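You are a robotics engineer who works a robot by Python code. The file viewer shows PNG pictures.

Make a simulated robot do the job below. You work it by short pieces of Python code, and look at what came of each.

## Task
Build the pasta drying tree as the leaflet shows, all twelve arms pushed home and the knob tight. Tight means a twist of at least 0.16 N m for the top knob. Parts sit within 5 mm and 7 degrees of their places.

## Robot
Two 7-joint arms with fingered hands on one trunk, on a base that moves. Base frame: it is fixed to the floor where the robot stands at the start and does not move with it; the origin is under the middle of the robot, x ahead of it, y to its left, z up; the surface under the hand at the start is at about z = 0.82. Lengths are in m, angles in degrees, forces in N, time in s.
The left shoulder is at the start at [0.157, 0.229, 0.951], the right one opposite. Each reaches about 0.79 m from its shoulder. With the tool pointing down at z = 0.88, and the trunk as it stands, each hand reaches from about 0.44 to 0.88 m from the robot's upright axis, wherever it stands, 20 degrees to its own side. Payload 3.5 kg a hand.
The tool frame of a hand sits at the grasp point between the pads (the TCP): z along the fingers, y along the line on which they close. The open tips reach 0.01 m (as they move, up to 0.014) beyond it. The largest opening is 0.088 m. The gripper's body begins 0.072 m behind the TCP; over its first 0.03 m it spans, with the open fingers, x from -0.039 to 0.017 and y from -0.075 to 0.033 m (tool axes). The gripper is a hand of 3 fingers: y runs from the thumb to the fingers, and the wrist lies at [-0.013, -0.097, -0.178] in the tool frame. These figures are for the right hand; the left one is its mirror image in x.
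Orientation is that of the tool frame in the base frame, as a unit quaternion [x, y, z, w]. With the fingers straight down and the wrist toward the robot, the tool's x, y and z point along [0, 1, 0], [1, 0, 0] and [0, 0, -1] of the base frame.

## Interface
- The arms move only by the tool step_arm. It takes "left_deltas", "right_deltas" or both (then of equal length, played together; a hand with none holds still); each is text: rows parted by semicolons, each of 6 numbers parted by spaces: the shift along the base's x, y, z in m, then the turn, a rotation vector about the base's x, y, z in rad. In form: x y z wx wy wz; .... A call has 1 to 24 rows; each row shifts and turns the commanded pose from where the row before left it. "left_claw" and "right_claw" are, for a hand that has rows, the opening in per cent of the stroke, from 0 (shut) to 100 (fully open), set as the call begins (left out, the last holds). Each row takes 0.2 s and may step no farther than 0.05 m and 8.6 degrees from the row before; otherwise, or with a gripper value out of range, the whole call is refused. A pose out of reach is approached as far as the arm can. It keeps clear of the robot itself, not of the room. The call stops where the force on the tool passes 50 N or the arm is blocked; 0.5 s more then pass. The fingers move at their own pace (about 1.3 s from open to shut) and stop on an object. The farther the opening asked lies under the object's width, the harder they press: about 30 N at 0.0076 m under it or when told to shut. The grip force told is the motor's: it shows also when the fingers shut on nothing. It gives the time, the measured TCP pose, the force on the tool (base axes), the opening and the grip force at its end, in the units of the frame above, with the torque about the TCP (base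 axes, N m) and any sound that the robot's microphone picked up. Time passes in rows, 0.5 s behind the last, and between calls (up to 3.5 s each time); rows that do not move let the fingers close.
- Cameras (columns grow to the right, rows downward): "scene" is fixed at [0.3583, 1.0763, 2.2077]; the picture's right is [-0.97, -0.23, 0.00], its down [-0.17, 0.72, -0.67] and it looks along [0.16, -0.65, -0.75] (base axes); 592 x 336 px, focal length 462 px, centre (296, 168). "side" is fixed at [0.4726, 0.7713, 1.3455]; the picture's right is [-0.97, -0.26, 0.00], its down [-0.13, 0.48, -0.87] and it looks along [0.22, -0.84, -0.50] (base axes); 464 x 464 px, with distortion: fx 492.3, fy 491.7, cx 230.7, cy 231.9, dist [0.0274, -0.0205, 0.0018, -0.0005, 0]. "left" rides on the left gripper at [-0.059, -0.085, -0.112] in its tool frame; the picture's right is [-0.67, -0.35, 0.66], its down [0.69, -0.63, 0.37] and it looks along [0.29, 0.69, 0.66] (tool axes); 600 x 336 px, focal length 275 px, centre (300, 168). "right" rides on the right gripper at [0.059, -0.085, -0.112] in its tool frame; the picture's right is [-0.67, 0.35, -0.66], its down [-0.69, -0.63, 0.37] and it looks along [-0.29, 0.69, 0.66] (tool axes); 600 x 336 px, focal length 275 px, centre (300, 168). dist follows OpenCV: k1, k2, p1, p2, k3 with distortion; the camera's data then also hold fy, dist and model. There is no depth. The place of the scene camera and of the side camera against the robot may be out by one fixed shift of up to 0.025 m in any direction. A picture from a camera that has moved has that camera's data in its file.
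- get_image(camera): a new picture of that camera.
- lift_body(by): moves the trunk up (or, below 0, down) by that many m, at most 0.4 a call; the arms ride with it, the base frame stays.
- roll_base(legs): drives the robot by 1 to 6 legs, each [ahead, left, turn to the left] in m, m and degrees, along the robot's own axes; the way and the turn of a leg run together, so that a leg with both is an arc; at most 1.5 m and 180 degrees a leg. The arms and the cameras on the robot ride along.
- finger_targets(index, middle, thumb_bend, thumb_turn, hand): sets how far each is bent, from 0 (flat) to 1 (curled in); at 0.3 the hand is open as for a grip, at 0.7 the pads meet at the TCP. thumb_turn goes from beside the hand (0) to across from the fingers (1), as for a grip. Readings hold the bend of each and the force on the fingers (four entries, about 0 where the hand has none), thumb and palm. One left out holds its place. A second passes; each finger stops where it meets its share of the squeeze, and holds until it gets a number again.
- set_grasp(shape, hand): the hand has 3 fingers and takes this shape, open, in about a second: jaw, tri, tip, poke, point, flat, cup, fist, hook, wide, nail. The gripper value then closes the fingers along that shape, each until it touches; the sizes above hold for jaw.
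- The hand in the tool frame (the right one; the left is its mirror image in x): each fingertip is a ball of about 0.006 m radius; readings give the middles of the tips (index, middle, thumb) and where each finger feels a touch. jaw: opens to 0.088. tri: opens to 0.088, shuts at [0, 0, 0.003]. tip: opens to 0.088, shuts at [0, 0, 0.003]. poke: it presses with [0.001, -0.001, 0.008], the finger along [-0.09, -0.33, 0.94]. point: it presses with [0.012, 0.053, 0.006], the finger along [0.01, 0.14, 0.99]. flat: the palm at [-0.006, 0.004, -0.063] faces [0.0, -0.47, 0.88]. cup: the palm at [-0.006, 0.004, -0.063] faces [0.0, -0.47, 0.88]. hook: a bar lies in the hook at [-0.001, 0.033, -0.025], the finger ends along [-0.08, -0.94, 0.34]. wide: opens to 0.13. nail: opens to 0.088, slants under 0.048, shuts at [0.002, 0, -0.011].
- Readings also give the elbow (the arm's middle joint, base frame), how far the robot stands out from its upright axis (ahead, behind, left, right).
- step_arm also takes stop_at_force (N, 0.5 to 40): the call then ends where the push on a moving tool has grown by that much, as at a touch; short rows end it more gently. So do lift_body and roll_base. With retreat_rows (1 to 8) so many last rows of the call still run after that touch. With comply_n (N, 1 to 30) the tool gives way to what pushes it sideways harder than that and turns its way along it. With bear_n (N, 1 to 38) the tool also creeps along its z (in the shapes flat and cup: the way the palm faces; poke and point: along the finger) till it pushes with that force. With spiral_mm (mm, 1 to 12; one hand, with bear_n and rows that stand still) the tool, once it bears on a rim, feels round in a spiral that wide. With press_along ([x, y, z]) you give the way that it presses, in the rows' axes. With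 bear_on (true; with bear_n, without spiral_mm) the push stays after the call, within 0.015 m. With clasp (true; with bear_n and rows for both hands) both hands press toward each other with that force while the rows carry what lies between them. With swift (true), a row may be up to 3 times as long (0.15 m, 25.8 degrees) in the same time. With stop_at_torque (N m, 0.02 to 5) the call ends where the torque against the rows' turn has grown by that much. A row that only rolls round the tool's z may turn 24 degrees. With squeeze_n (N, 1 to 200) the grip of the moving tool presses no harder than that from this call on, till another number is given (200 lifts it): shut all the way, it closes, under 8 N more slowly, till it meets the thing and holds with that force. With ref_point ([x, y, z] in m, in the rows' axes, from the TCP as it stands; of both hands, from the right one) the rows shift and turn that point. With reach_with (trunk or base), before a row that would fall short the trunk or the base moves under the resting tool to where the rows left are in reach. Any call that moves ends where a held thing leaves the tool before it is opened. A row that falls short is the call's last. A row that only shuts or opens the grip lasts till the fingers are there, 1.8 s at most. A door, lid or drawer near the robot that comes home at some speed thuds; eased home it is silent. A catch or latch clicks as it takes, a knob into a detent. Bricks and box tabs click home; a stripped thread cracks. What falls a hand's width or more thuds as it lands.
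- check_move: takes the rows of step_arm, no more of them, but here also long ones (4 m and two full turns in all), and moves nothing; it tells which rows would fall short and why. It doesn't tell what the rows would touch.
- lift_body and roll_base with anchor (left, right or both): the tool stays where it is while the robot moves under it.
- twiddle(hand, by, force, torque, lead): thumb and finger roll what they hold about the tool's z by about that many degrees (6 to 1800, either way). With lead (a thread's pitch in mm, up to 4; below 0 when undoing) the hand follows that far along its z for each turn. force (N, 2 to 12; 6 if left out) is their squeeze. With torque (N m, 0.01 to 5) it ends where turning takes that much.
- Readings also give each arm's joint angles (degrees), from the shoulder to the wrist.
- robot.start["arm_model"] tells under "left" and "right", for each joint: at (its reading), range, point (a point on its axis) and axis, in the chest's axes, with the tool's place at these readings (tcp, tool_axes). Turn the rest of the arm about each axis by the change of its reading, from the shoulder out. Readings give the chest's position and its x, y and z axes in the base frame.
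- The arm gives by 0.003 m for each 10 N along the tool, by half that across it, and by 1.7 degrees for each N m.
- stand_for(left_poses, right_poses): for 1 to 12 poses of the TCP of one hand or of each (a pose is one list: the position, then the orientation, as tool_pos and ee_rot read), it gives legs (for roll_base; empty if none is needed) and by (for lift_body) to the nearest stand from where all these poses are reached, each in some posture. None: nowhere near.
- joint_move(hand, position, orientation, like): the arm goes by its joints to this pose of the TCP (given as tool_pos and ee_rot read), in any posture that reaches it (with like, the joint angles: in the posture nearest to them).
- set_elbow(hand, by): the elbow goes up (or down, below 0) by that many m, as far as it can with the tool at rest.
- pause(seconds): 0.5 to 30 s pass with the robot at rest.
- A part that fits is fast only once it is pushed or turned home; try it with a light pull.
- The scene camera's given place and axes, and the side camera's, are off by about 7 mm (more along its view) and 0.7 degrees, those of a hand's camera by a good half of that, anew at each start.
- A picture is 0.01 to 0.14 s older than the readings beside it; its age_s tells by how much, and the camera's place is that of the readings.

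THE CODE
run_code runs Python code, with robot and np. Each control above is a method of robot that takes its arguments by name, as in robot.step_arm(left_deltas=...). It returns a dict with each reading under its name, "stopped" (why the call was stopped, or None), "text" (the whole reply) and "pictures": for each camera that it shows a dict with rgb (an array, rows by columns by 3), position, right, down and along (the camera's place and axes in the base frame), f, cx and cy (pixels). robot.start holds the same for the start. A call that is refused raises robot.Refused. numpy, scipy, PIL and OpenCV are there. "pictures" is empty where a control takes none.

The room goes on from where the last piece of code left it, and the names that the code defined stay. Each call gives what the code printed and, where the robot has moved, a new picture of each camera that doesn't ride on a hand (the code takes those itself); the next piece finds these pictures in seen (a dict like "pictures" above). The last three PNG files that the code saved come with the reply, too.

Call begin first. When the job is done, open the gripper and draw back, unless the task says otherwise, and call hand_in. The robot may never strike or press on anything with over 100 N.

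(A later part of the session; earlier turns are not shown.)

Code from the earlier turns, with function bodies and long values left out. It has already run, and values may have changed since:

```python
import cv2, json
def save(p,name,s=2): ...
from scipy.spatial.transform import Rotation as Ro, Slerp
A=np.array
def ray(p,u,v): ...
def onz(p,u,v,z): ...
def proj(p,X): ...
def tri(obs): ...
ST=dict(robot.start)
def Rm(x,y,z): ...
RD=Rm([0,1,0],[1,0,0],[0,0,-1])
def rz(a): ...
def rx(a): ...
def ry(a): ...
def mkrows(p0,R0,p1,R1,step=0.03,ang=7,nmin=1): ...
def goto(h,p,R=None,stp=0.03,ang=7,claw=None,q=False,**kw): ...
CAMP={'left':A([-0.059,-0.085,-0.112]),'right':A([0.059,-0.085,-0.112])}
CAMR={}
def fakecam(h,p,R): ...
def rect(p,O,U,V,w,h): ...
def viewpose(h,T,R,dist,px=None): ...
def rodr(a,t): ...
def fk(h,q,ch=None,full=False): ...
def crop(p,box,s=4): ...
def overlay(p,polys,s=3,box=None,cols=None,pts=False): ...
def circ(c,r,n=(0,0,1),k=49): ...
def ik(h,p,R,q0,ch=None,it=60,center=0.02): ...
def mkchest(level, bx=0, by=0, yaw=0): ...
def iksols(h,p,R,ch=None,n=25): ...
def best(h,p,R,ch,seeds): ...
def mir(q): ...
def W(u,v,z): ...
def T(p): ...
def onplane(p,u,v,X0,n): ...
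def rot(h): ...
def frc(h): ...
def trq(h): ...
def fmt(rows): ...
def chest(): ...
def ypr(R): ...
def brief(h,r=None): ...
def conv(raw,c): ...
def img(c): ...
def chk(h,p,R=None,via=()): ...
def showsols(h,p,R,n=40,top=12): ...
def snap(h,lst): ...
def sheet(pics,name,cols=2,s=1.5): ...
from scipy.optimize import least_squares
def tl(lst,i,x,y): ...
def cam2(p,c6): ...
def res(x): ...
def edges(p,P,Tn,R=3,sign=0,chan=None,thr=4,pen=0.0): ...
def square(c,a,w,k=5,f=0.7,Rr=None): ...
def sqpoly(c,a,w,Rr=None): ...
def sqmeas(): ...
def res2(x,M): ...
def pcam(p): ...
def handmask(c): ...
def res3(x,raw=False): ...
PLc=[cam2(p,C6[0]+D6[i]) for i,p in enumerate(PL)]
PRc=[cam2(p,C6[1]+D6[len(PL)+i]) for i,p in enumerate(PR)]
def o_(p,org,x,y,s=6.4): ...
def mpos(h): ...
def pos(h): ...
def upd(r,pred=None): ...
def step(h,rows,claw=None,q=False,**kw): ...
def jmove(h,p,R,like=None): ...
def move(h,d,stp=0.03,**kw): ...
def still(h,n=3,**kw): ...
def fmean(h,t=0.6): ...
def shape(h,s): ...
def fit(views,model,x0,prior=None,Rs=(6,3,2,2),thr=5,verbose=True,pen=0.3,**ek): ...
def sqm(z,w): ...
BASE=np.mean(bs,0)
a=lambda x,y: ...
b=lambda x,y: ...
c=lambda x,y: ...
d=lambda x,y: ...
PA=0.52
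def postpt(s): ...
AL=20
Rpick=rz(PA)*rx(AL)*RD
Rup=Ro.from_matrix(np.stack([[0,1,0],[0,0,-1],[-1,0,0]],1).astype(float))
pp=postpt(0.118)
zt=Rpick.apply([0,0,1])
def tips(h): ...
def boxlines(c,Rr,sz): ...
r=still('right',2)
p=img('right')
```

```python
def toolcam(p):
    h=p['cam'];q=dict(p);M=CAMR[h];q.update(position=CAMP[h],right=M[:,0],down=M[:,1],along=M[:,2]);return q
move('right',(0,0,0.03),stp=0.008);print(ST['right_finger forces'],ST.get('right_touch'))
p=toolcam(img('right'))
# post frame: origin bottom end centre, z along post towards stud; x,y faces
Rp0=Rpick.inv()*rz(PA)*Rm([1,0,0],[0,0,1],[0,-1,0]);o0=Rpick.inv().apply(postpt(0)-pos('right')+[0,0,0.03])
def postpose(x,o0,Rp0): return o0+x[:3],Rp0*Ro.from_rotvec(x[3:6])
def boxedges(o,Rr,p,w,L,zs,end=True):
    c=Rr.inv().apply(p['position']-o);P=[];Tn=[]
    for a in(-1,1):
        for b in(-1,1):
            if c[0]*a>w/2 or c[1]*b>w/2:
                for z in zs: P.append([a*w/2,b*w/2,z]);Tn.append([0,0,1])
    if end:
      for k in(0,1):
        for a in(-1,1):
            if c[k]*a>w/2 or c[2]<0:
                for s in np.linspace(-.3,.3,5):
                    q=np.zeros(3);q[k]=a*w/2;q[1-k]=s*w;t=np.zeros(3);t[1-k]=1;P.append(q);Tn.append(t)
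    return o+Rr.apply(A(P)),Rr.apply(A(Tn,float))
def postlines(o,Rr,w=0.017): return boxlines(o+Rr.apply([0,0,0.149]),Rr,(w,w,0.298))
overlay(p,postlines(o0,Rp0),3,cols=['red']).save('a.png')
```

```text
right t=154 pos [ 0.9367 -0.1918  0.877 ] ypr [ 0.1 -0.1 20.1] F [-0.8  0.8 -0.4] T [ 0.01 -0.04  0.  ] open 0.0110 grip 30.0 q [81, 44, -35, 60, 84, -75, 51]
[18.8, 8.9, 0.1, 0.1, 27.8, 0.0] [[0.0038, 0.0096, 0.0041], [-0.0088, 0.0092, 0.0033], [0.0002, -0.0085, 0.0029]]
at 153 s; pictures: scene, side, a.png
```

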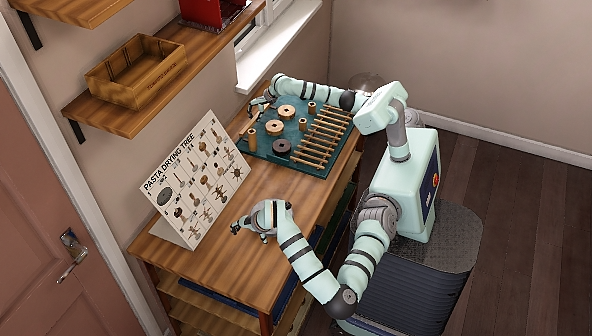

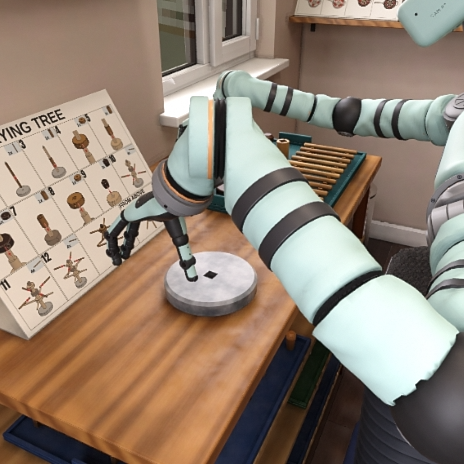

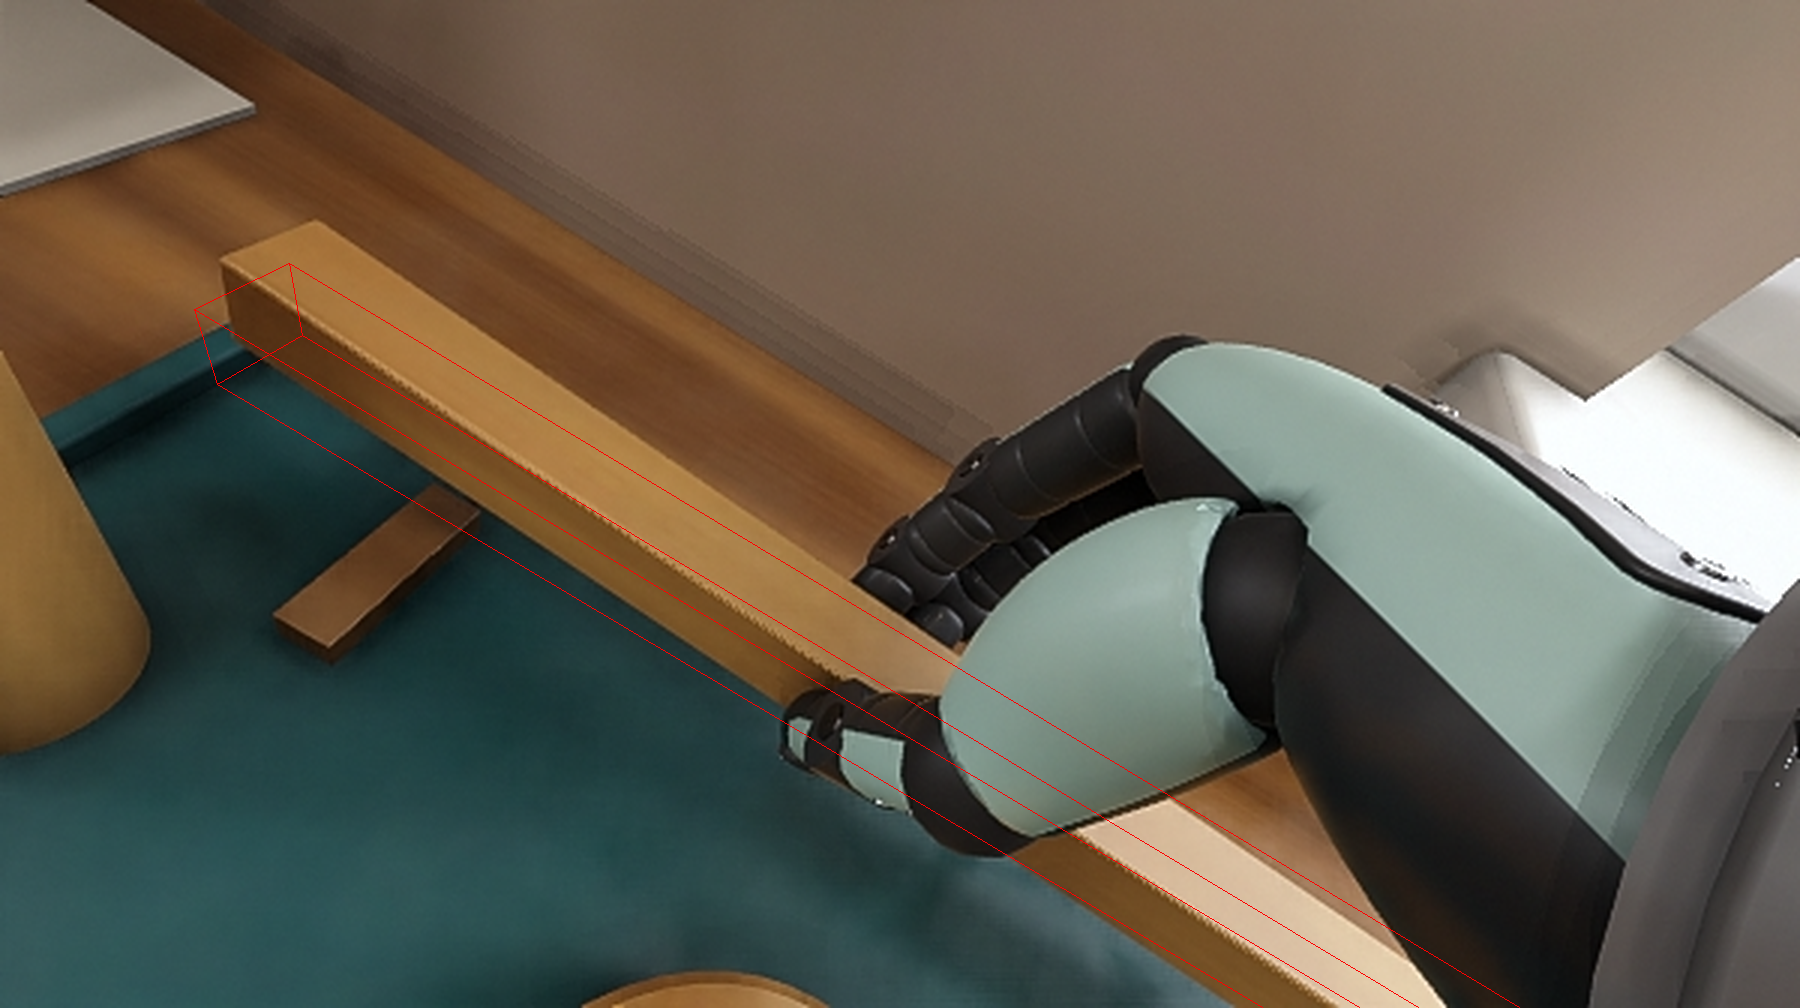

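```python
Rins=rz(BASE[2])*Rup*rx(AL)*RD
path=[((0.93,-0.19,0.98),Rpick),((0.78,-0.12,1.02),Rpick),((0.72,0.05,1.03),Rins),((BASE[0],BASE[1]-0.03,1.0),Rins)]
c=chk('right',*path[-1],path[:-1]);print(c)
if 'every row' in c:
    for p_,R_ in path: goto('right',p_,R_,stp=0.02,ang=5)
print(ST['right_finger forces'])
p=img('right');save(p,'a.png')
```

```text
every row is in reach
right t=155 pos [ 0.93   -0.1902  0.9805] ypr [ 0.6  0.4 19.9] F [-0.2 -0.7 -0.2] T [0.02 0.01 0.  ] open 0.0110 grip 29.8 q [92, 45, -34, 58, 92, -88, 56]
right t=158 pos [ 0.7803 -0.1198  1.0197] ypr [ 0.4 -0.3 19.7] F [ 0.   0.3 -0.4] T [0.03 0.02 0.  ] open 0.0096 grip 29.7 q [90, 59, -38, 103, 102, -101, 97]
right t=163 pos [0.7192 0.0499 1.0298] ypr [ 83.5  -0.  -69.6] F [ 0.5 -0.2 -1.2] T [-0.    0.01  0.02] open 0.0108 grip 30.1 q [100, 40, -60, 125, 54, -92, 26]
right t=165 pos [0.6567 0.1873 1.    ] ypr [ 83.2   0.3 -70.1] F [-0.5 -0.2  0.1] T [ 0.   -0.06 -0.01] open 0.0104 grip 29.6 q [107, 11, -67, 109, 51, -108, 39]
[19.8, 9.5, 0.0, 0.0, 29.2, 0.0]
at 165 s; pictures: scene, side, a.png
```

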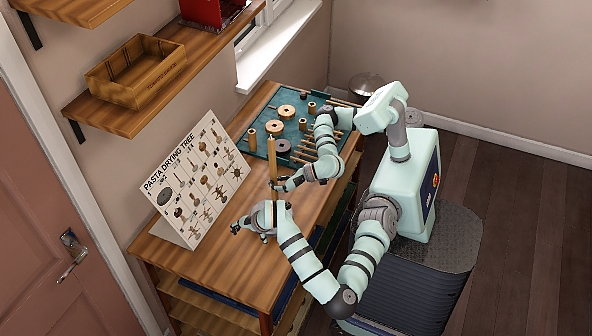

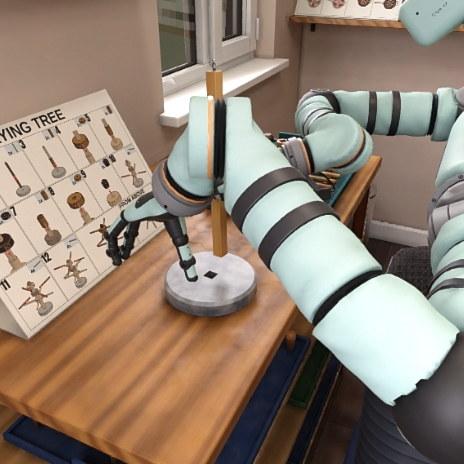

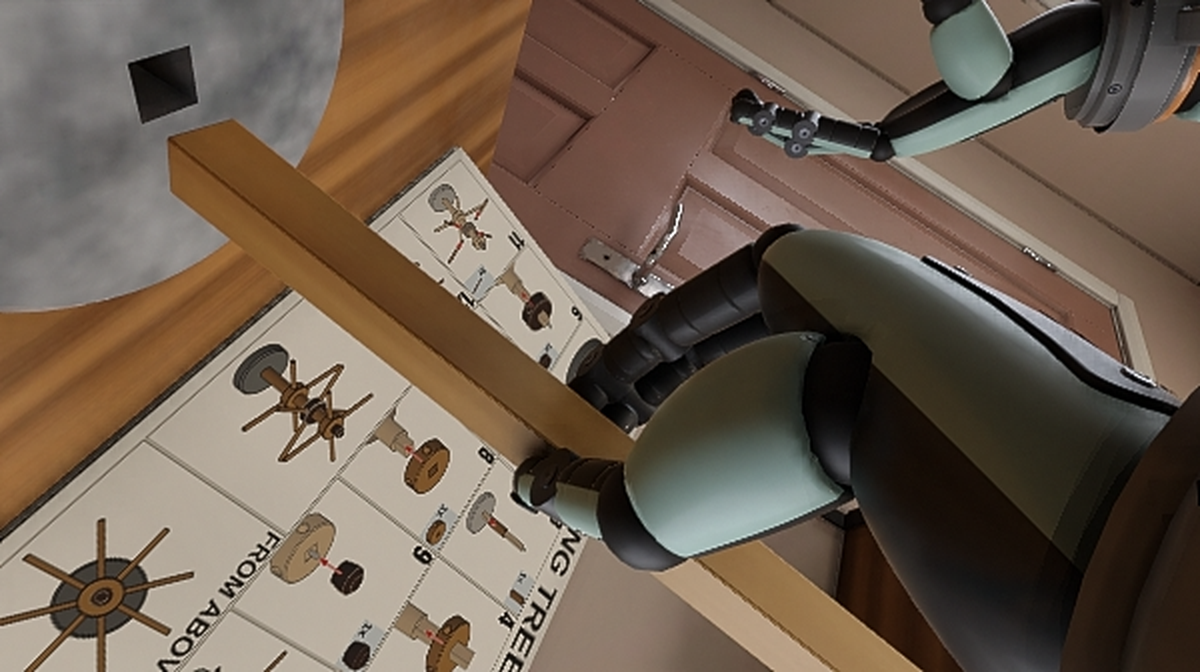

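```python
HOLE=A([BASE[0],BASE[1],0.8458])
for pl,Rl in[((0.70,0.38,0.93),rz(-60)*RD),((0.72,0.38,0.93),rz(-60)*ry(-20)*RD),((0.72,0.37,0.92),rz(-55)*ry(-30)*RD)]:
    c=fakecam('left',pl,Rl);print(c['position'],proj(c,[HOLE,HOLE+[0,0,.05],HOLE+[0,0,.1],HOLE+[0,0,.2]]).round().tolist(),chk('left',pl,Rl))
goto('left',(0.72,0.38,0.93),rz(-60)*ry(-20)*RD)
pl=img('left');pr=img('right');ps=img('side')
sheet([pl,pr],'a.png',1,2)
```

```text
[0.6065 0.4242 1.0455] [[405.0, 62.0], [381.0, 25.0], [347.0, -26.0], [227.0, -210.0]] every row is in reach
[0.6093 0.4539 1.0095] [[467.0, 88.0], [436.0, 47.0], [399.0, -2.0], [299.0, -135.0]] every row is in reach
[0.5964 0.4438 0.9775] [[502.0, 98.0], [463.0, 51.0], [419.0, -1.0], [312.0, -128.0]] every row is in reach
left t=168 pos [0.7197 0.3801 0.9295] ypr [-60.  -20.2  -0.2] F [-0.4  0.1  0. ] T [ 0.01  0.02 -0.04] open 0.0825 grip 0.1 q [31, 80, 4, 89, 148, -84, -28]
at 168 s; pictures: scene, side, a.png
```

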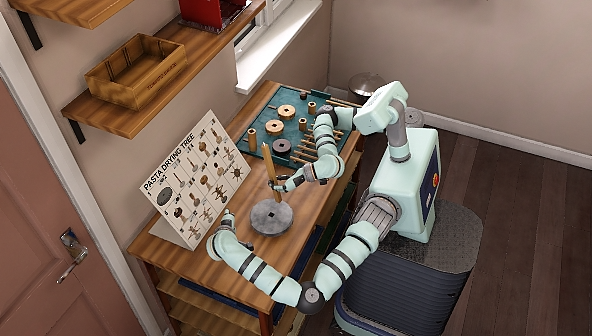

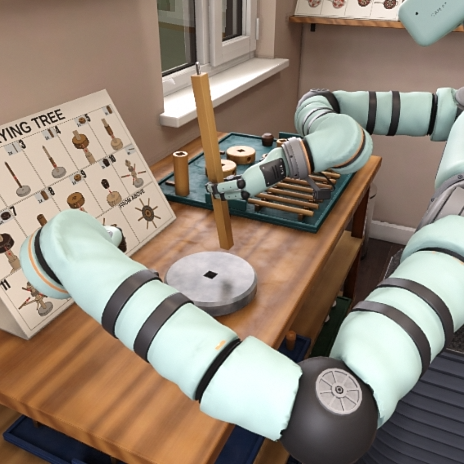

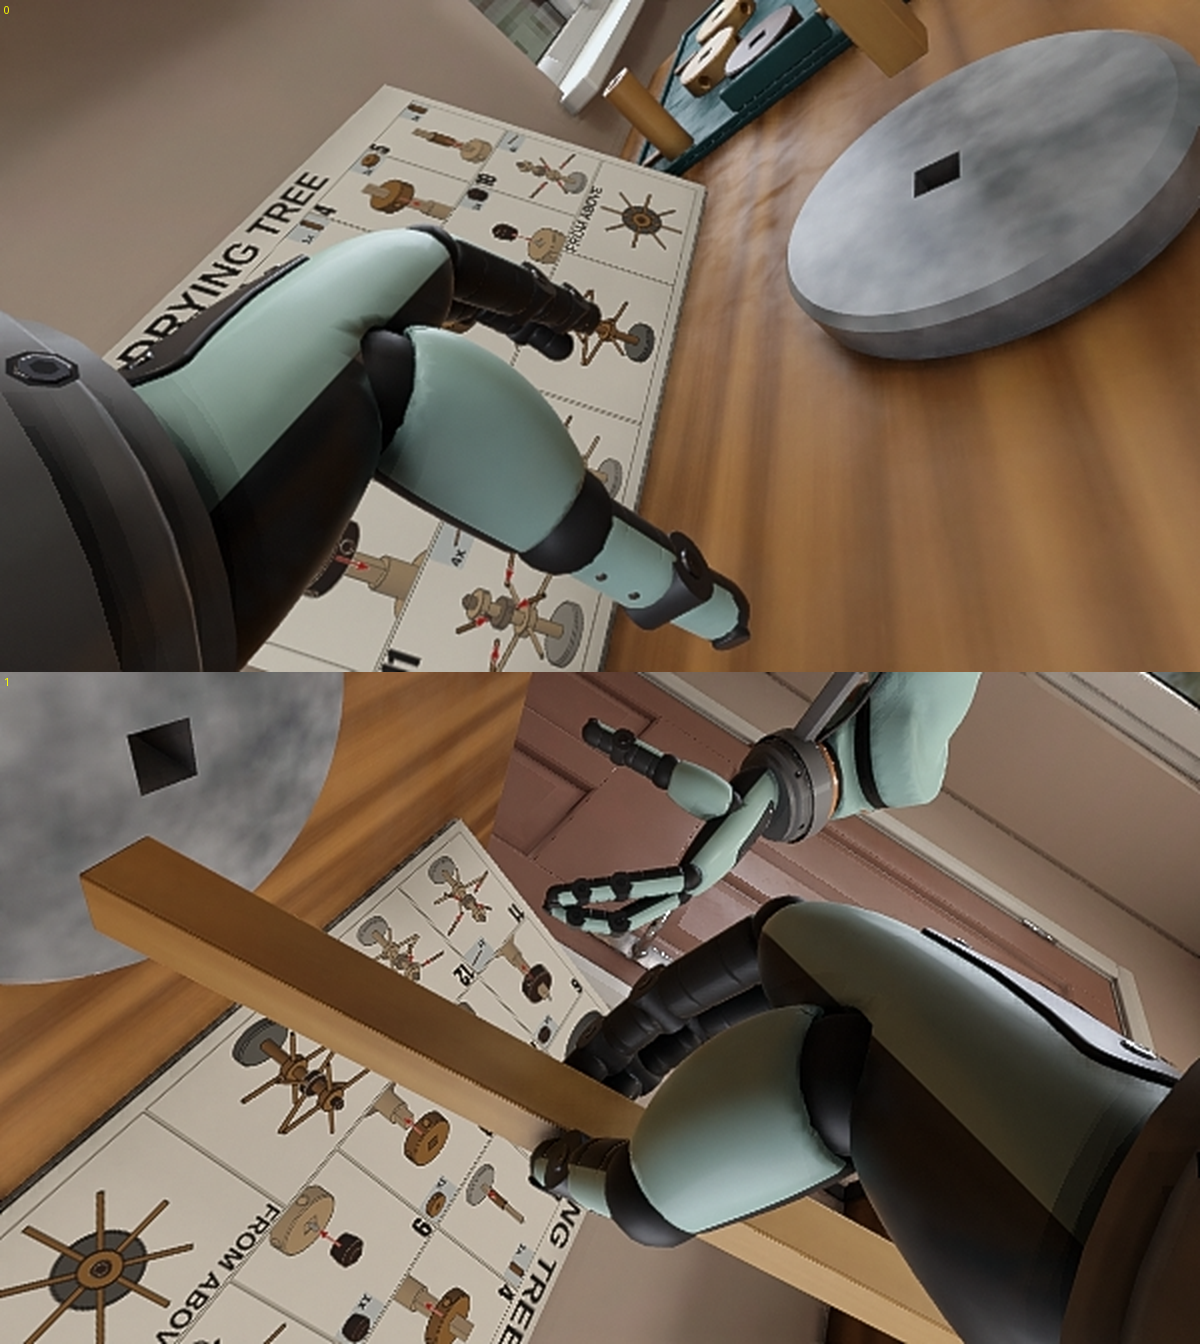

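```python
ks=['right_fingertips','right_finger forces','right_touch','right_bend','right_opening']
print([ST[k] for k in ks])
L_=[]
for i in range(2):
    upd(robot.pause(seconds=0.5));print(ST['clock'],[ST[k] for k in ks]);L_.append(img('right'))
sheet(L_,'a.png',1,1.5)
```

```text
[[[0.0043, 0.011, 0.0029], [-0.0086, 0.0131, 0.0034], [-0.0024, -0.0119, 0.0019]], [18.1, 11.1, 0.1, 0.0, 28.9, 0.0], [[0.0037, 0.0094, 0.0028], [-0.0097, 0.0101, 0.0035], [-0.0022, -0.0091, 0.0022]], [0.66, 0.64, 0.64, 1.0], 0.0111]
168.5 [[[0.0043, 0.011, 0.0029], [-0.0086, 0.0131, 0.0034], [-0.0024, -0.0119, 0.0019]], [18.4, 10.6, 0.0, 0.0, 28.9, 0.0], [[0.0042, 0.0081, 0.003], [-0.0091, 0.0099, 0.0026], [-0.0016, -0.0081, 0.0016]], [0.66, 0.64, 0.64, 1.0], 0.0111]
169.0 [[[0.0043, 0.011, 0.0029], [-0.0093, 0.0112, 0.0034], [0.0022, -0.0133, 0.0021]], [19.8, 8.9, 0.0, 0.0, 28.6, 0.0], [[0.004, 0.0087, 0.0026], [-0.0096, 0.0073, 0.0031], [0.002, -0.0093, 0.0022]], [0.66, 0.66, 0.64, 1.0], 0.0105]
at 169 s; pictures: scene, side, a.png
```

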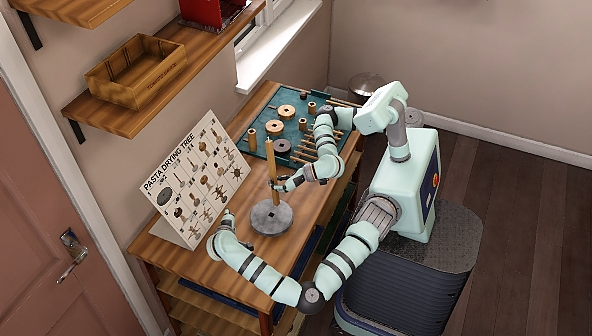

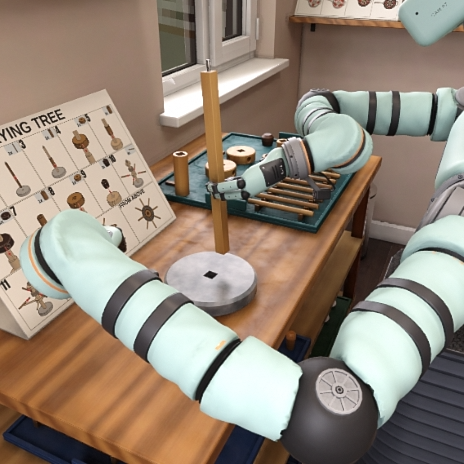

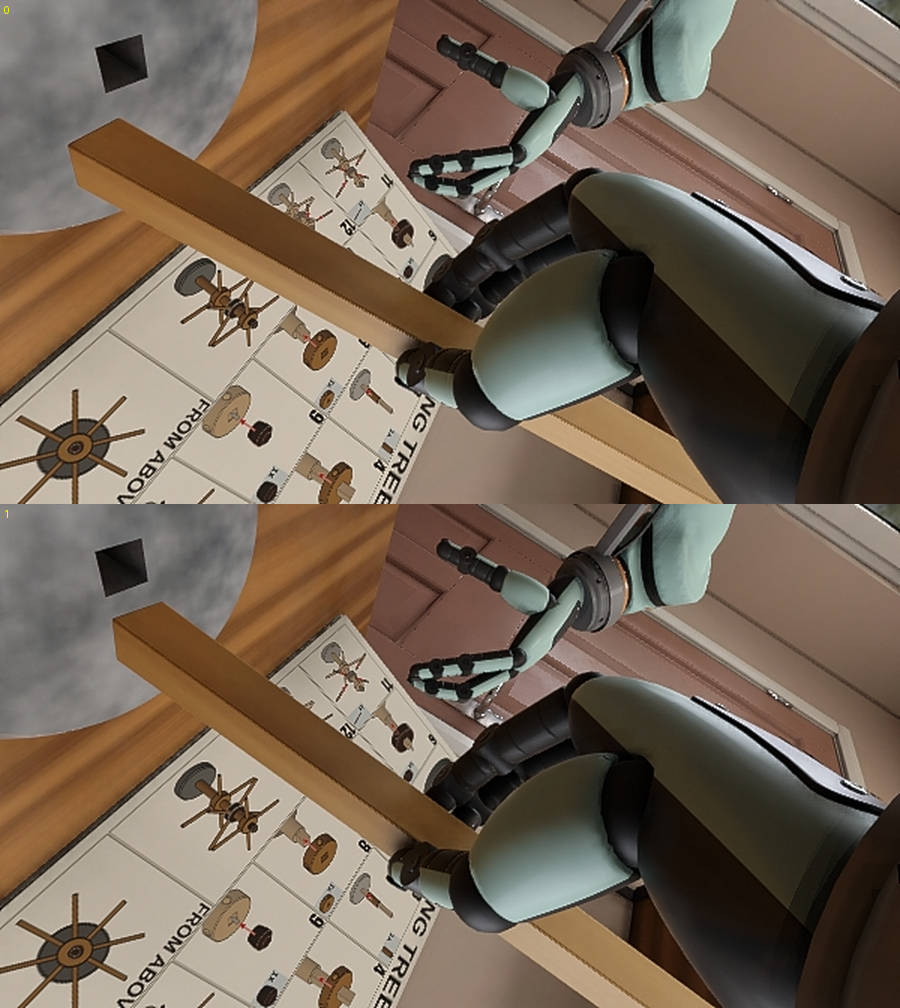

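```python
def watch(h,n=6,t=0.5):
    for i in range(n):
        upd(robot.pause(seconds=t));print(ST['clock'],ST[h+'_fingertips'],[ST[h+'_finger forces'][k] for k in(0,1,4)],ST[h+'_bend'])
still('right',2,claw=0,squeeze_n=14)
watch('right',10)
save(img('right'),'a.png')
```

```text
right t=170 pos [0.6563 0.1874 1.    ] ypr [ 83.5   0.3 -70. ] F [-0.2  0.7 -1. ] T [-0.    0.01  0.  ] open 0.0116 grip 15.1 q [107, 11, -67, 109, 51, -108, 39]
170.4 [[0.0049, 0.0119, 0.0028], [-0.0085, 0.0134, 0.0028], [0.0004, -0.0133, 0.0025]] [8.4, 4.9, 13.4] [0.65, 0.64, 0.64, 1.0]
170.9 [[0.0049, 0.0119, 0.0028], [-0.0102, 0.0115, 0.0034], [0.0001, -0.0144, 0.0029]] [8.1, 4.4, 12.7] [0.65, 0.65, 0.64, 1.0]
171.4 [[0.0049, 0.0119, 0.0028], [-0.0102, 0.0115, 0.0034], [0.0001, -0.0144, 0.0029]] [8.1, 4.3, 12.6] [0.65, 0.65, 0.64, 1.0]
171.9 [[0.0049, 0.0119, 0.0028], [-0.0102, 0.0115, 0.0034], [0.0001, -0.0144, 0.0029]] [8.1, 4.4, 12.5] [0.65, 0.65, 0.64, 1.0]
172.4 [[0.0049, 0.0119, 0.0028], [-0.0102, 0.0115, 0.0034], [0.0001, -0.0144, 0.0029]] [8.0, 4.4, 12.5] [0.65, 0.65, 0.64, 1.0]
172.9 [[0.0049, 0.0119, 0.0028], [-0.0102, 0.0115, 0.0034], [0.0001, -0.0144, 0.0029]] [8.1, 4.3, 12.6] [0.65, 0.65, 0.64, 1.0]
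173.4 [[0.0049, 0.0119, 0.0028], [-0.0102, 0.0115, 0.0034], [0.0001, -0.0144, 0.0029]] [8.1, 4.5, 12.5] [0.65, 0.65, 0.64, 1.0]
173.9 [[0.0049, 0.0119, 0.0028], [-0.0102, 0.0115, 0.0034], [0.0001, -0.0144, 0.0029]] [8.1, 4.5, 12.6] [0.65, 0.65, 0.64, 1.0]
174.4 [[0.0049, 0.0119, 0.0028], [-0.0102, 0.0115, 0.0034], [0.0001, -0.0144, 0.0029]] [8.1, 4.4, 12.6] [0.65, 0.65, 0.64, 1.0]
175.0 [[0.0049, 0.0119, 0.0028], [-0.0102, 0.0115, 0.0034], [-0.0006, -0.0135, 0.003]] [7.8, 5.3, 13.1] [0.65, 0.64, 0.65, 1.0]
at 175 s; pictures: scene, side, a.png
```

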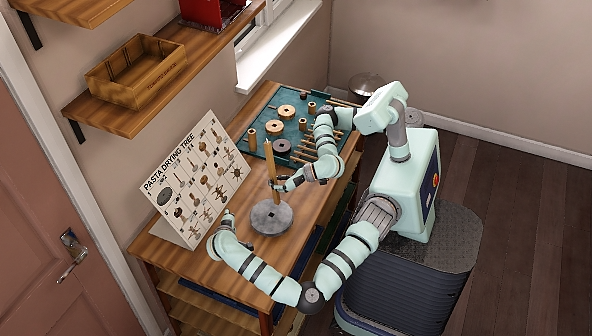

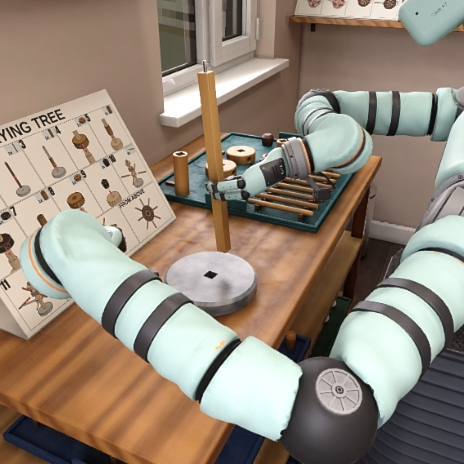

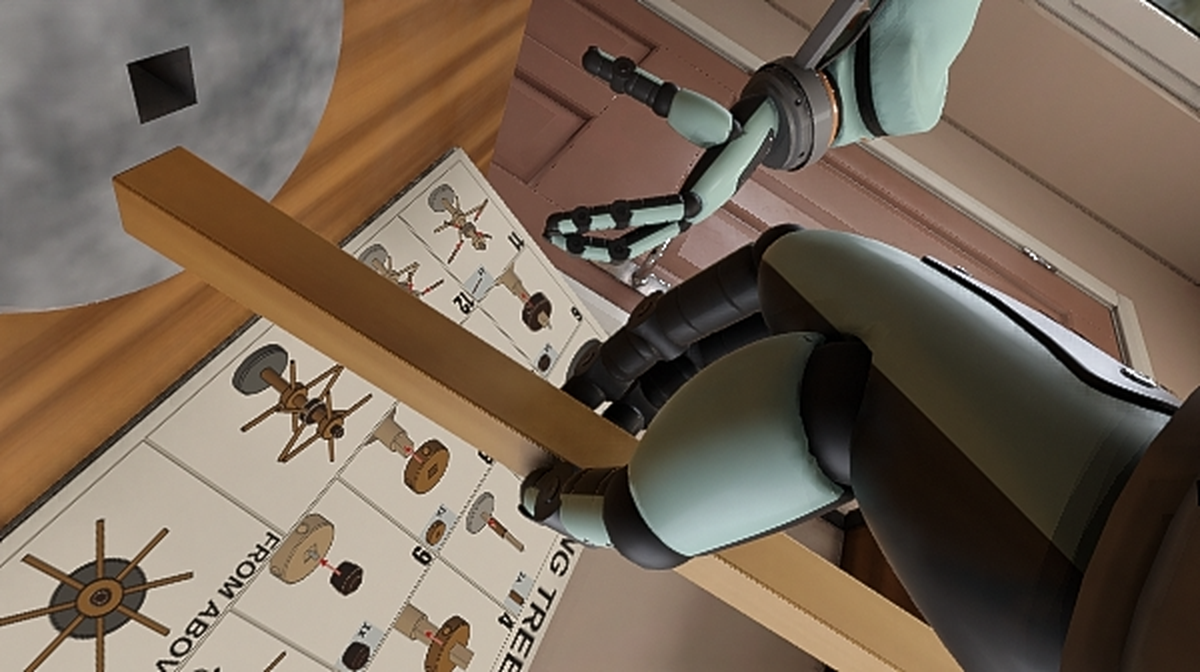

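```python
def postend(p):
    I=p['rgb'][30:170,0:150].astype(int);m=((I[...,0]-I[...,2])>45)
    m=cv2.morphologyEx(m.astype(np.uint8),cv2.MORPH_OPEN,np.ones((3,3)))
    ys,xs=np.nonzero(m[:90,:120]);k=np.argsort(xs+0.55*ys)[:300];return xs[k].mean().round(1),(ys[k].mean()+30).round(1)
def track(n,t=0.5):
    out=[]
    for i in range(n):
        upd(robot.pause(seconds=t));out.append(postend(img('right')))
    print(A(out).T, ST['right_fingertips'],[ST['right_finger forces'][k] for k in(0,1,4)])
track(14)
still('right',2,claw=13,squeeze_n=200)
track(14)
```

```text
[[65.3 65.3 65.4 65.3 67.7 67.6 67.6 67.7 67.5 67.5 67.6 67.6 67.6 67.6]
 [92.6 92.6 92.5 92.7 90.7 90.7 90.7 90.7 90.7 90.7 90.7 90.7 90.7 90.7]] [[0.0049, 0.0119, 0.0028], [-0.0102, 0.0115, 0.0034], [-0.0003, -0.0127, 0.0034]] [8.7, 5.2, 13.9]
right t=183 pos [0.6561 0.1875 1.    ] ypr [ 83.5   0.3 -70. ] F [ 0.9  0.6 -1.3] T [-0.03  0.    0.01] open 0.0120 grip 0.1 q [107, 11, -67, 109, 51, -108, 39]
[[65.7 61.9 69.3 66.7 70.  68.4 56.9 60.6 62.6 60.2 62.8 70.  67.8 65. ]
 [81.  87.7 81.1 77.7 84.6 86.3 81.9 83.  82.6 83.3 86.4 89.7 85.6 89.7]] [[0.0048, 0.0122, 0.0026], [-0.0105, 0.0132, 0.0023], [0.0009, -0.0144, 0.0035]] [3.5, 1.9, 5.3]
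at 190 s; pictures: scene, side
```

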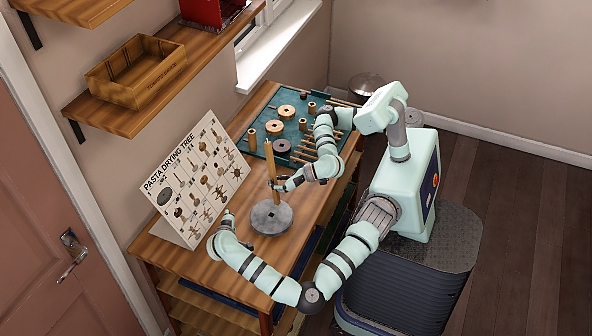

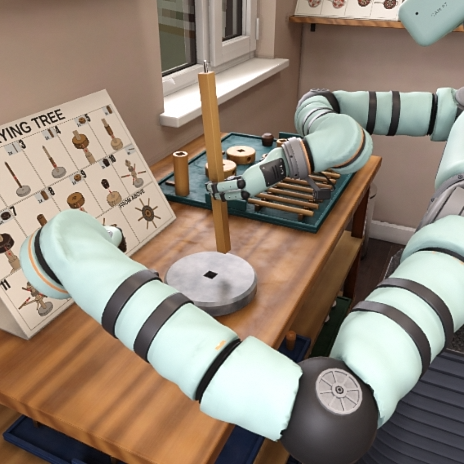

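```python
still('right',2,claw=0,squeeze_n=14)
track(14)
pl=img('left');pr=img('right');ps=img('side')
sheet([pl,pr],'a.png',1,2)
```

```text
right t=191 pos [0.6559 0.1876 1.    ] ypr [ 83.5   0.3 -70. ] F [-0.7 -0.   0.4] T [ 0.02 -0.01  0.  ] open 0.0139 grip 13.9 q [107, 11, -67, 109, 51, -108, 39]
[[64.  64.1 64.  63.9 64.  63.9 64.1 63.9 63.8 64.  63.9 64.2 64.  64. ]
 [83.3 83.5 83.5 83.5 83.4 83.5 83.6 83.5 83.4 83.5 83.5 83.6 83.4 83.5]] [[0.0048, 0.0122, 0.0026], [-0.0092, 0.0118, 0.0036], [-0.0001, -0.0137, 0.002]] [8.7, 4.9, 13.5]
at 198 s; pictures: scene, side, a.png
```

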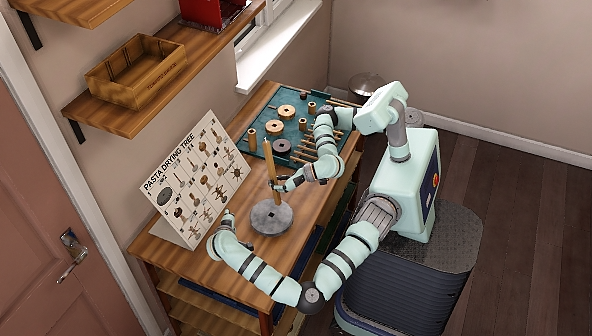

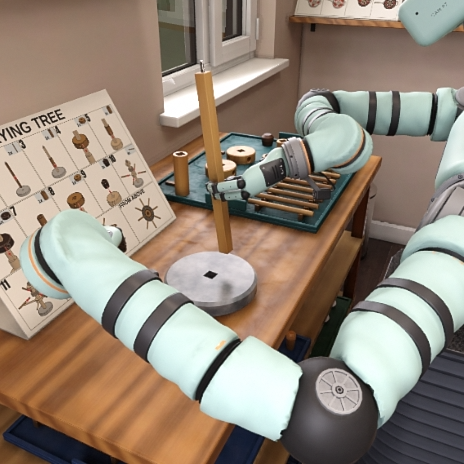

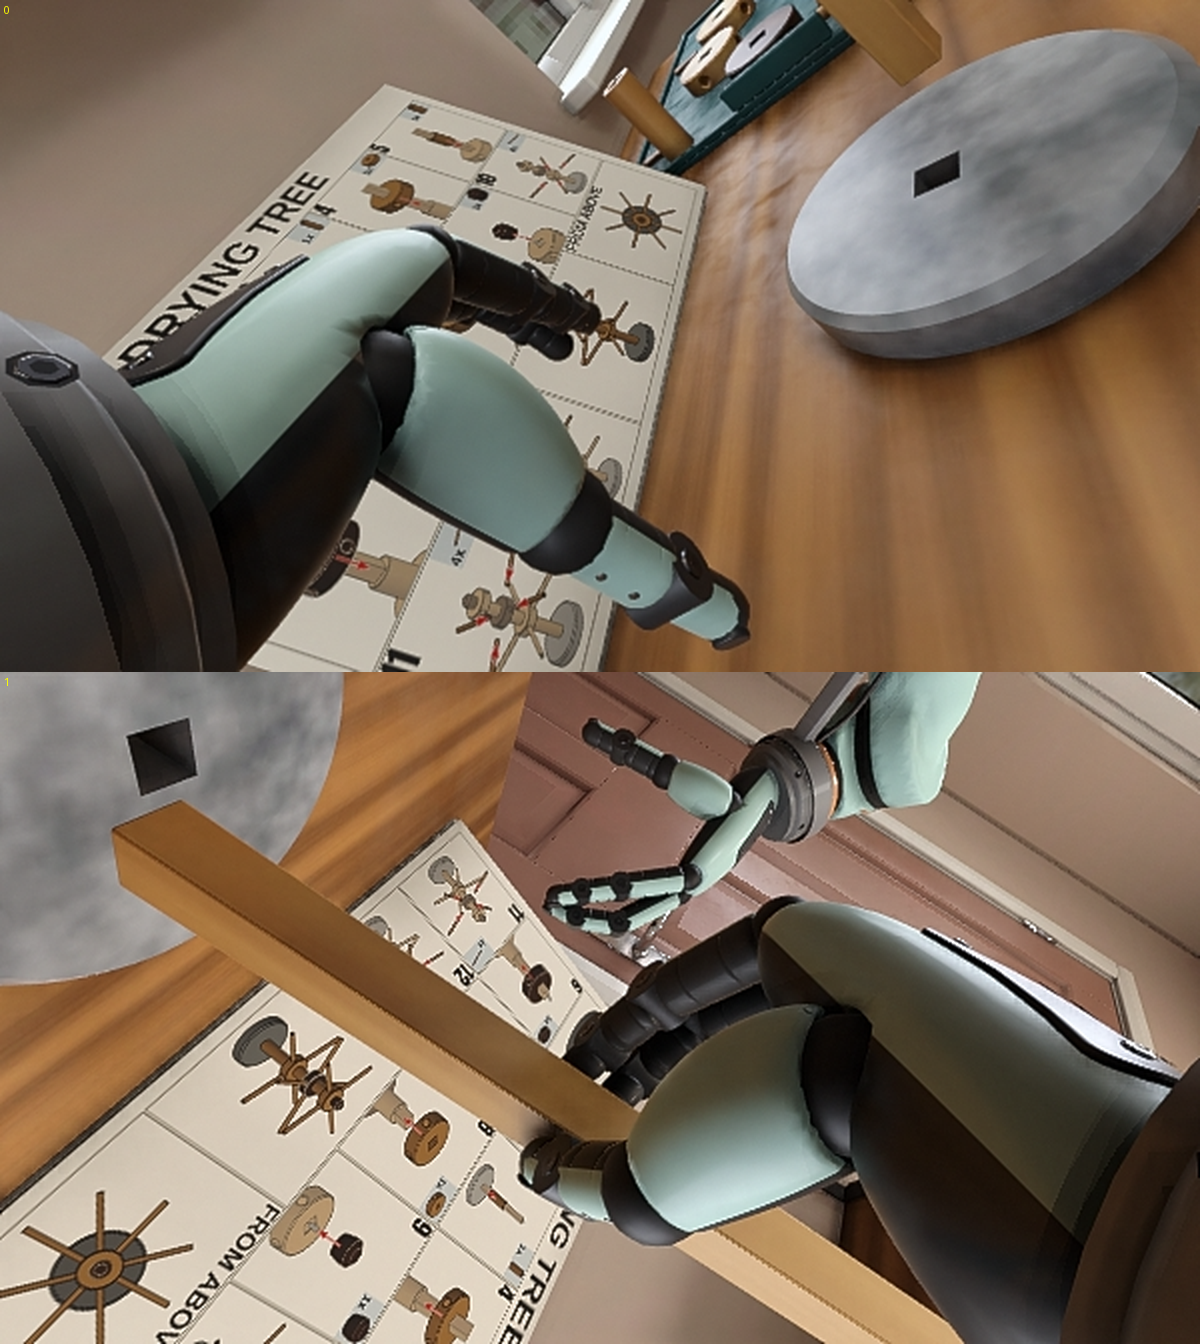

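```python
def shiftcam(p,d):
    q=dict(p);q['position']=p['position']+A(d);return q
def refcam(p,model,verbose=False,sig=0.001,Rs=(5,2,2)):
    # shift the camera so that a known world model fits
    def m(x,pp):
        o=model(pp);return (o[0]-x,)+tuple(o[1:])
    d=fit([p],m,np.zeros(3),prior=[sig]*3,verbose=verbose,Rs=Rs);return shiftcam(p,d)
holem=lambda p:square(HOLE,BASE[2],0.0184,k=6)
pl2=refcam(pl,holem,True);pr2=refcam(pr,holem,True)
w2=0.0085
def f(x):
    o,Rr=x[:3],Ro.from_rotvec(x[3:])
    P=lambda a,b,z=0:o+Rr.apply([a*w2,b*w2,z])
    return np.r_[(proj(pr2,[P(-1,-1),P(-1,1),P(1,-1)])-A([[111,158],[181,128],[119,211]])/2).ravel(),(proj(pl2,[P(-1,1),P(1,1),P(-1,-1)])-A([[940,58],[904,85],[941,37]])/2).ravel(),(proj(ps,P(0,0,0.298))-[203,73]).ravel(),(proj(pr2,P(0,0,0.12))[0]-A([590,435])/2)*0.1]
s=least_squares(f,[0.65,0.19,0.88,0,0,-0.1],x_scale=0.01);print(s.x,s.fun.round(1))
xp=s.x
def postmodel(x,p):
    zs={'right':np.r_[np.linspace(0.004,0.085,14),np.linspace(0.175,0.21,6)],'left':np.linspace(0.003,0.09,16),'side':np.r_[np.linspace(0.01,0.09,8),np.linspace(0.16,0.29,12)]}[p['cam']]
    o,Rr=x[:3],Ro.from_rotvec(x[3:6]);c=Ro.from_rotvec(xp[3:6]).inv().apply(p['position']-xp[:3]);w=x[6] if len(x)>6 else 0.017;P=[];Tn=[]
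    for a in(-1,1):
        for b in(-1,1):
            vis=int(c[0]*a>0.012)+int(c[1]*b>0.012)
            if vis==1 or (vis==2 and p['cam']!='side'):
                for z in zs: P.append([a*w/2,b*w/2,z]);Tn.append([0,0,1])
    if p['cam']!='side':
      for k in(0,1):
        for a in(-1,1):
            if c[k]*a>0.012:
                for s in np.linspace(-.3,.3,5):
                    q=np.zeros(3);q[k]=a*w/2;q[1-k]=s*w;t=np.zeros(3);t[1-k]=1;P.append(q);Tn.append(t)
    return o+Rr.apply(A(P)),Rr.apply(A(Tn,float))
x=fit([pl2,pr2,ps],postmodel,np.r_[xp,0.017],Rs=(4,3,2,2));xp=x[:6];print(np.degrees(xp[3:]))
sheet([overlay(q,postlines(xp[:3],Ro.from_rotvec(xp[3:]))+[sqpoly(HOLE,BASE[2],0.0184)],2,cols=['red']) for q in(pl2,pr2)],'a.png',1,1)
overlay(ps,postlines(xp[:3],Ro.from_rotvec(xp[3:]))+[sqpoly(HOLE,BASE[2],0.0184)],4,(150,40,290,300),cols=['red']).save('b.png')
```

```text
fit [ 0.0002 -0.0003 -0.0007] n [24] medres 0.12
fit [ 0.0016 -0.0002 -0.0017] n [24] medres 0.06
[ 0.6432  0.1843  0.8793 -0.0194  0.1129 -0.1381] [-0.2 -0.6 -0.  -0.1  0.4  0.9  0.8  0.1 -0.7  0.5  0.2 -0.3 -0.1 -0.1 -0.7  0.9]
fit [ 0.6436  0.1845  0.879  -0.0171  0.1112 -0.1173  0.0173] n [25, 67, 38] medres 0.14
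[-0.9823  6.3694 -6.721 ]
at 198 s; pictures: a.png, b.png
```

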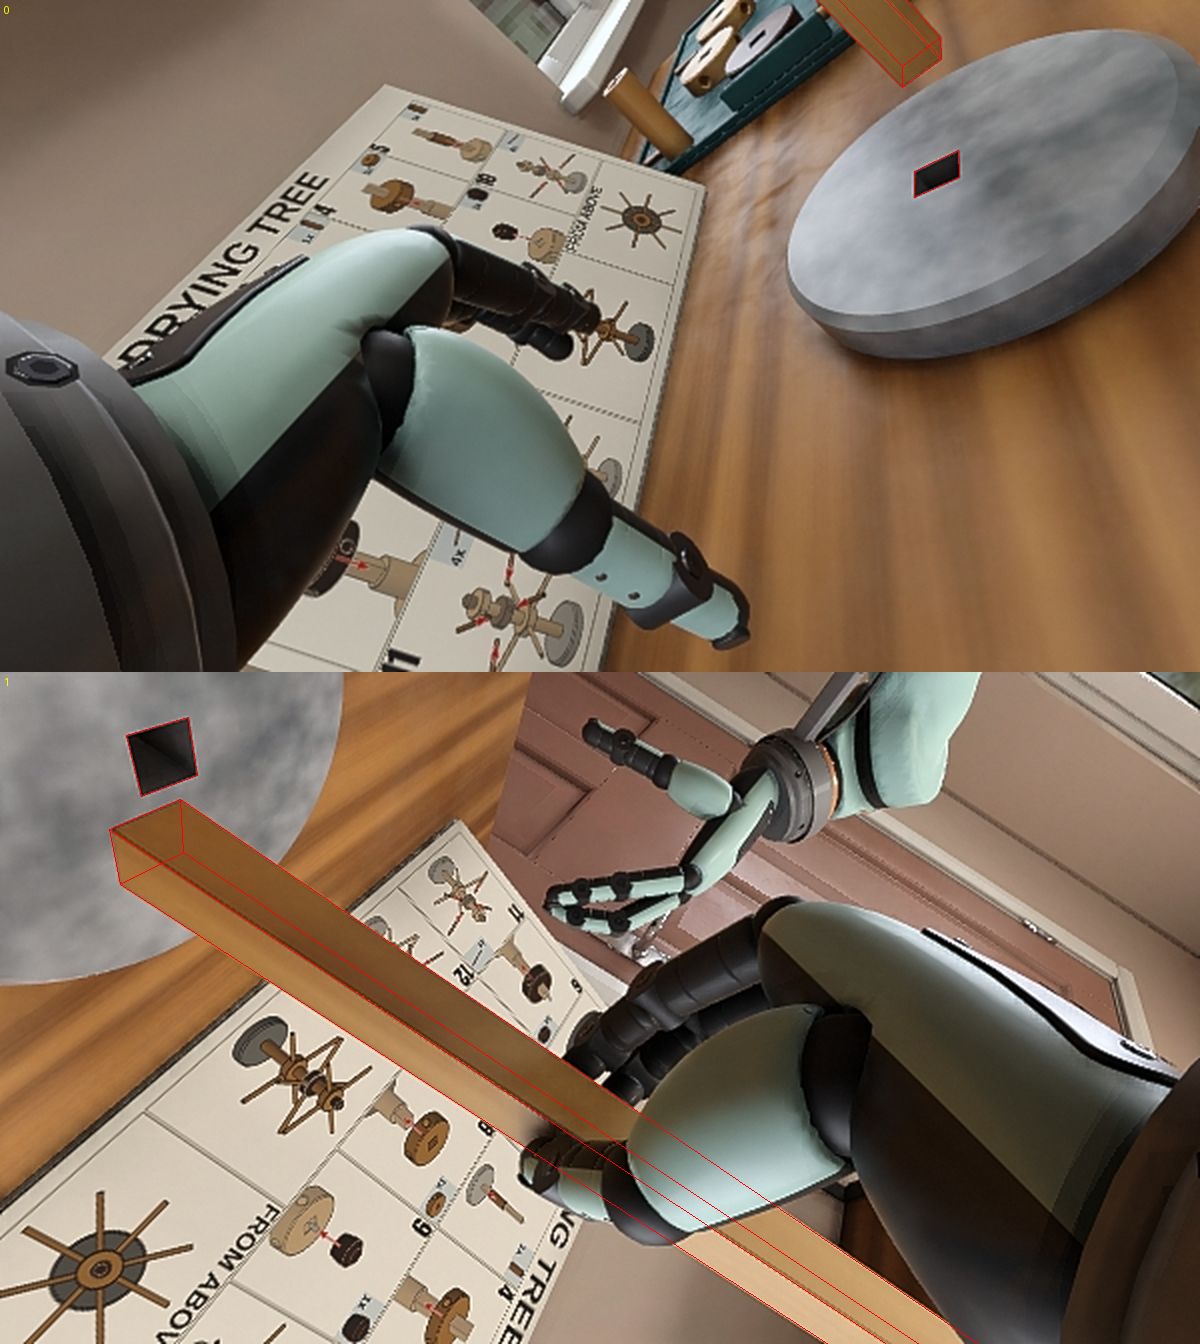

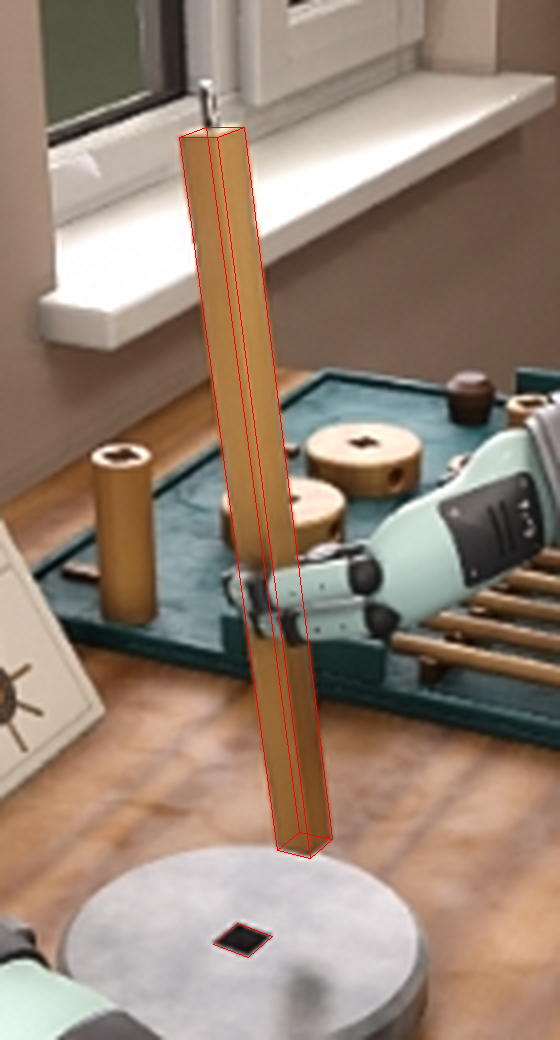

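```python
def carry(h,o,Rr,o1,R1,stp=0.01,ang=3,**kw):
    """move the hand so that the held thing goes from pose (o,Rr) to (o1,R1)"""
    dR=R1*Rr.inv();p0=pos(h);p1=A(o1)+dR.apply(p0-o)
    return step(h,mkrows(p0,RD,p1,dR*RD,stp,ang),**kw)
def inhull(p,pts3,P,m=2.5):
    hull=cv2.convexHull(proj(p,pts3).astype(np.float32));return A([cv2.pointPolygonTest(hull,(float(a),float(b)),True)>-m for a,b in proj(p,P)])
dL=pl2['position']-pl['position']
def measpost(show=True):
    global xp,pl2,pr2,ps
    pl2=shiftcam(img('left'),dL);pr=img('right');ps=img('side')
    def hm(p):
        P,Tn=square(HOLE,BASE[2],0.0184,k=6);return P,Tn,~inhull(p,np.concatenate(postlines(xp[:3],Ro.from_rotvec(xp[3:6]),0.0173)),P,4)
    pr2=refcam(pr,hm,True)
    x=fit([pl2,pr2,ps],lambda x,p:postmodel(np.r_[x,0.0173],p),xp,Rs=(6,4,2,2));xp=x
    e=(Ro.from_rotvec(xp[3:])*rz(BASE[2]).inv()).as_rotvec(degrees=True);print('foot-hole mm',(xp[:3]-HOLE)*1000,'rot err',e)
    if show:
        ims=[]
        for q in(pl2,pr2):
            c=proj(q,HOLE)[0].astype(int);ims.append(overlay(q,postlines(xp[:3],Ro.from_rotvec(xp[3:]),0.0173)+[sqpoly(HOLE,BASE[2],0.0184)],6,(c[0]-60,c[1]-50,c[0]+60,c[1]+70),cols=['red']))
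        sheet(ims,'a.png',2,1)
carry('right',xp[:3],Ro.from_rotvec(xp[3:]),HOLE+[0,0,0.012],rz(BASE[2]))
xp=np.r_[HOLE+[0,0,0.012],rz(BASE[2]).as_rotvec()]
upd(robot.pause(seconds=1));measpost()
```

```text
right t=199 pos [0.6557 0.2189 0.9792] ypr [ 83.1  -1.1 -76.4] F [ 0.2 -0.5  0.6] T [-0.01  0.02  0.02] open 0.0141 grip 13.6 q [106, 6, -73, 103, 40, -106, 41]
fit [ 0.0006 -0.0001 -0.0009] n [8] medres 0.09
fit [ 0.6576  0.2179  0.8584  0.0012 -0.006  -0.1215] n [51, 68, 40] medres 0.19
foot-hole mm [ 0.3944  0.6821 12.5784] rot err [ 0.0482 -0.3462 -0.2629]
at 200 s; pictures: scene, side, a.png
```

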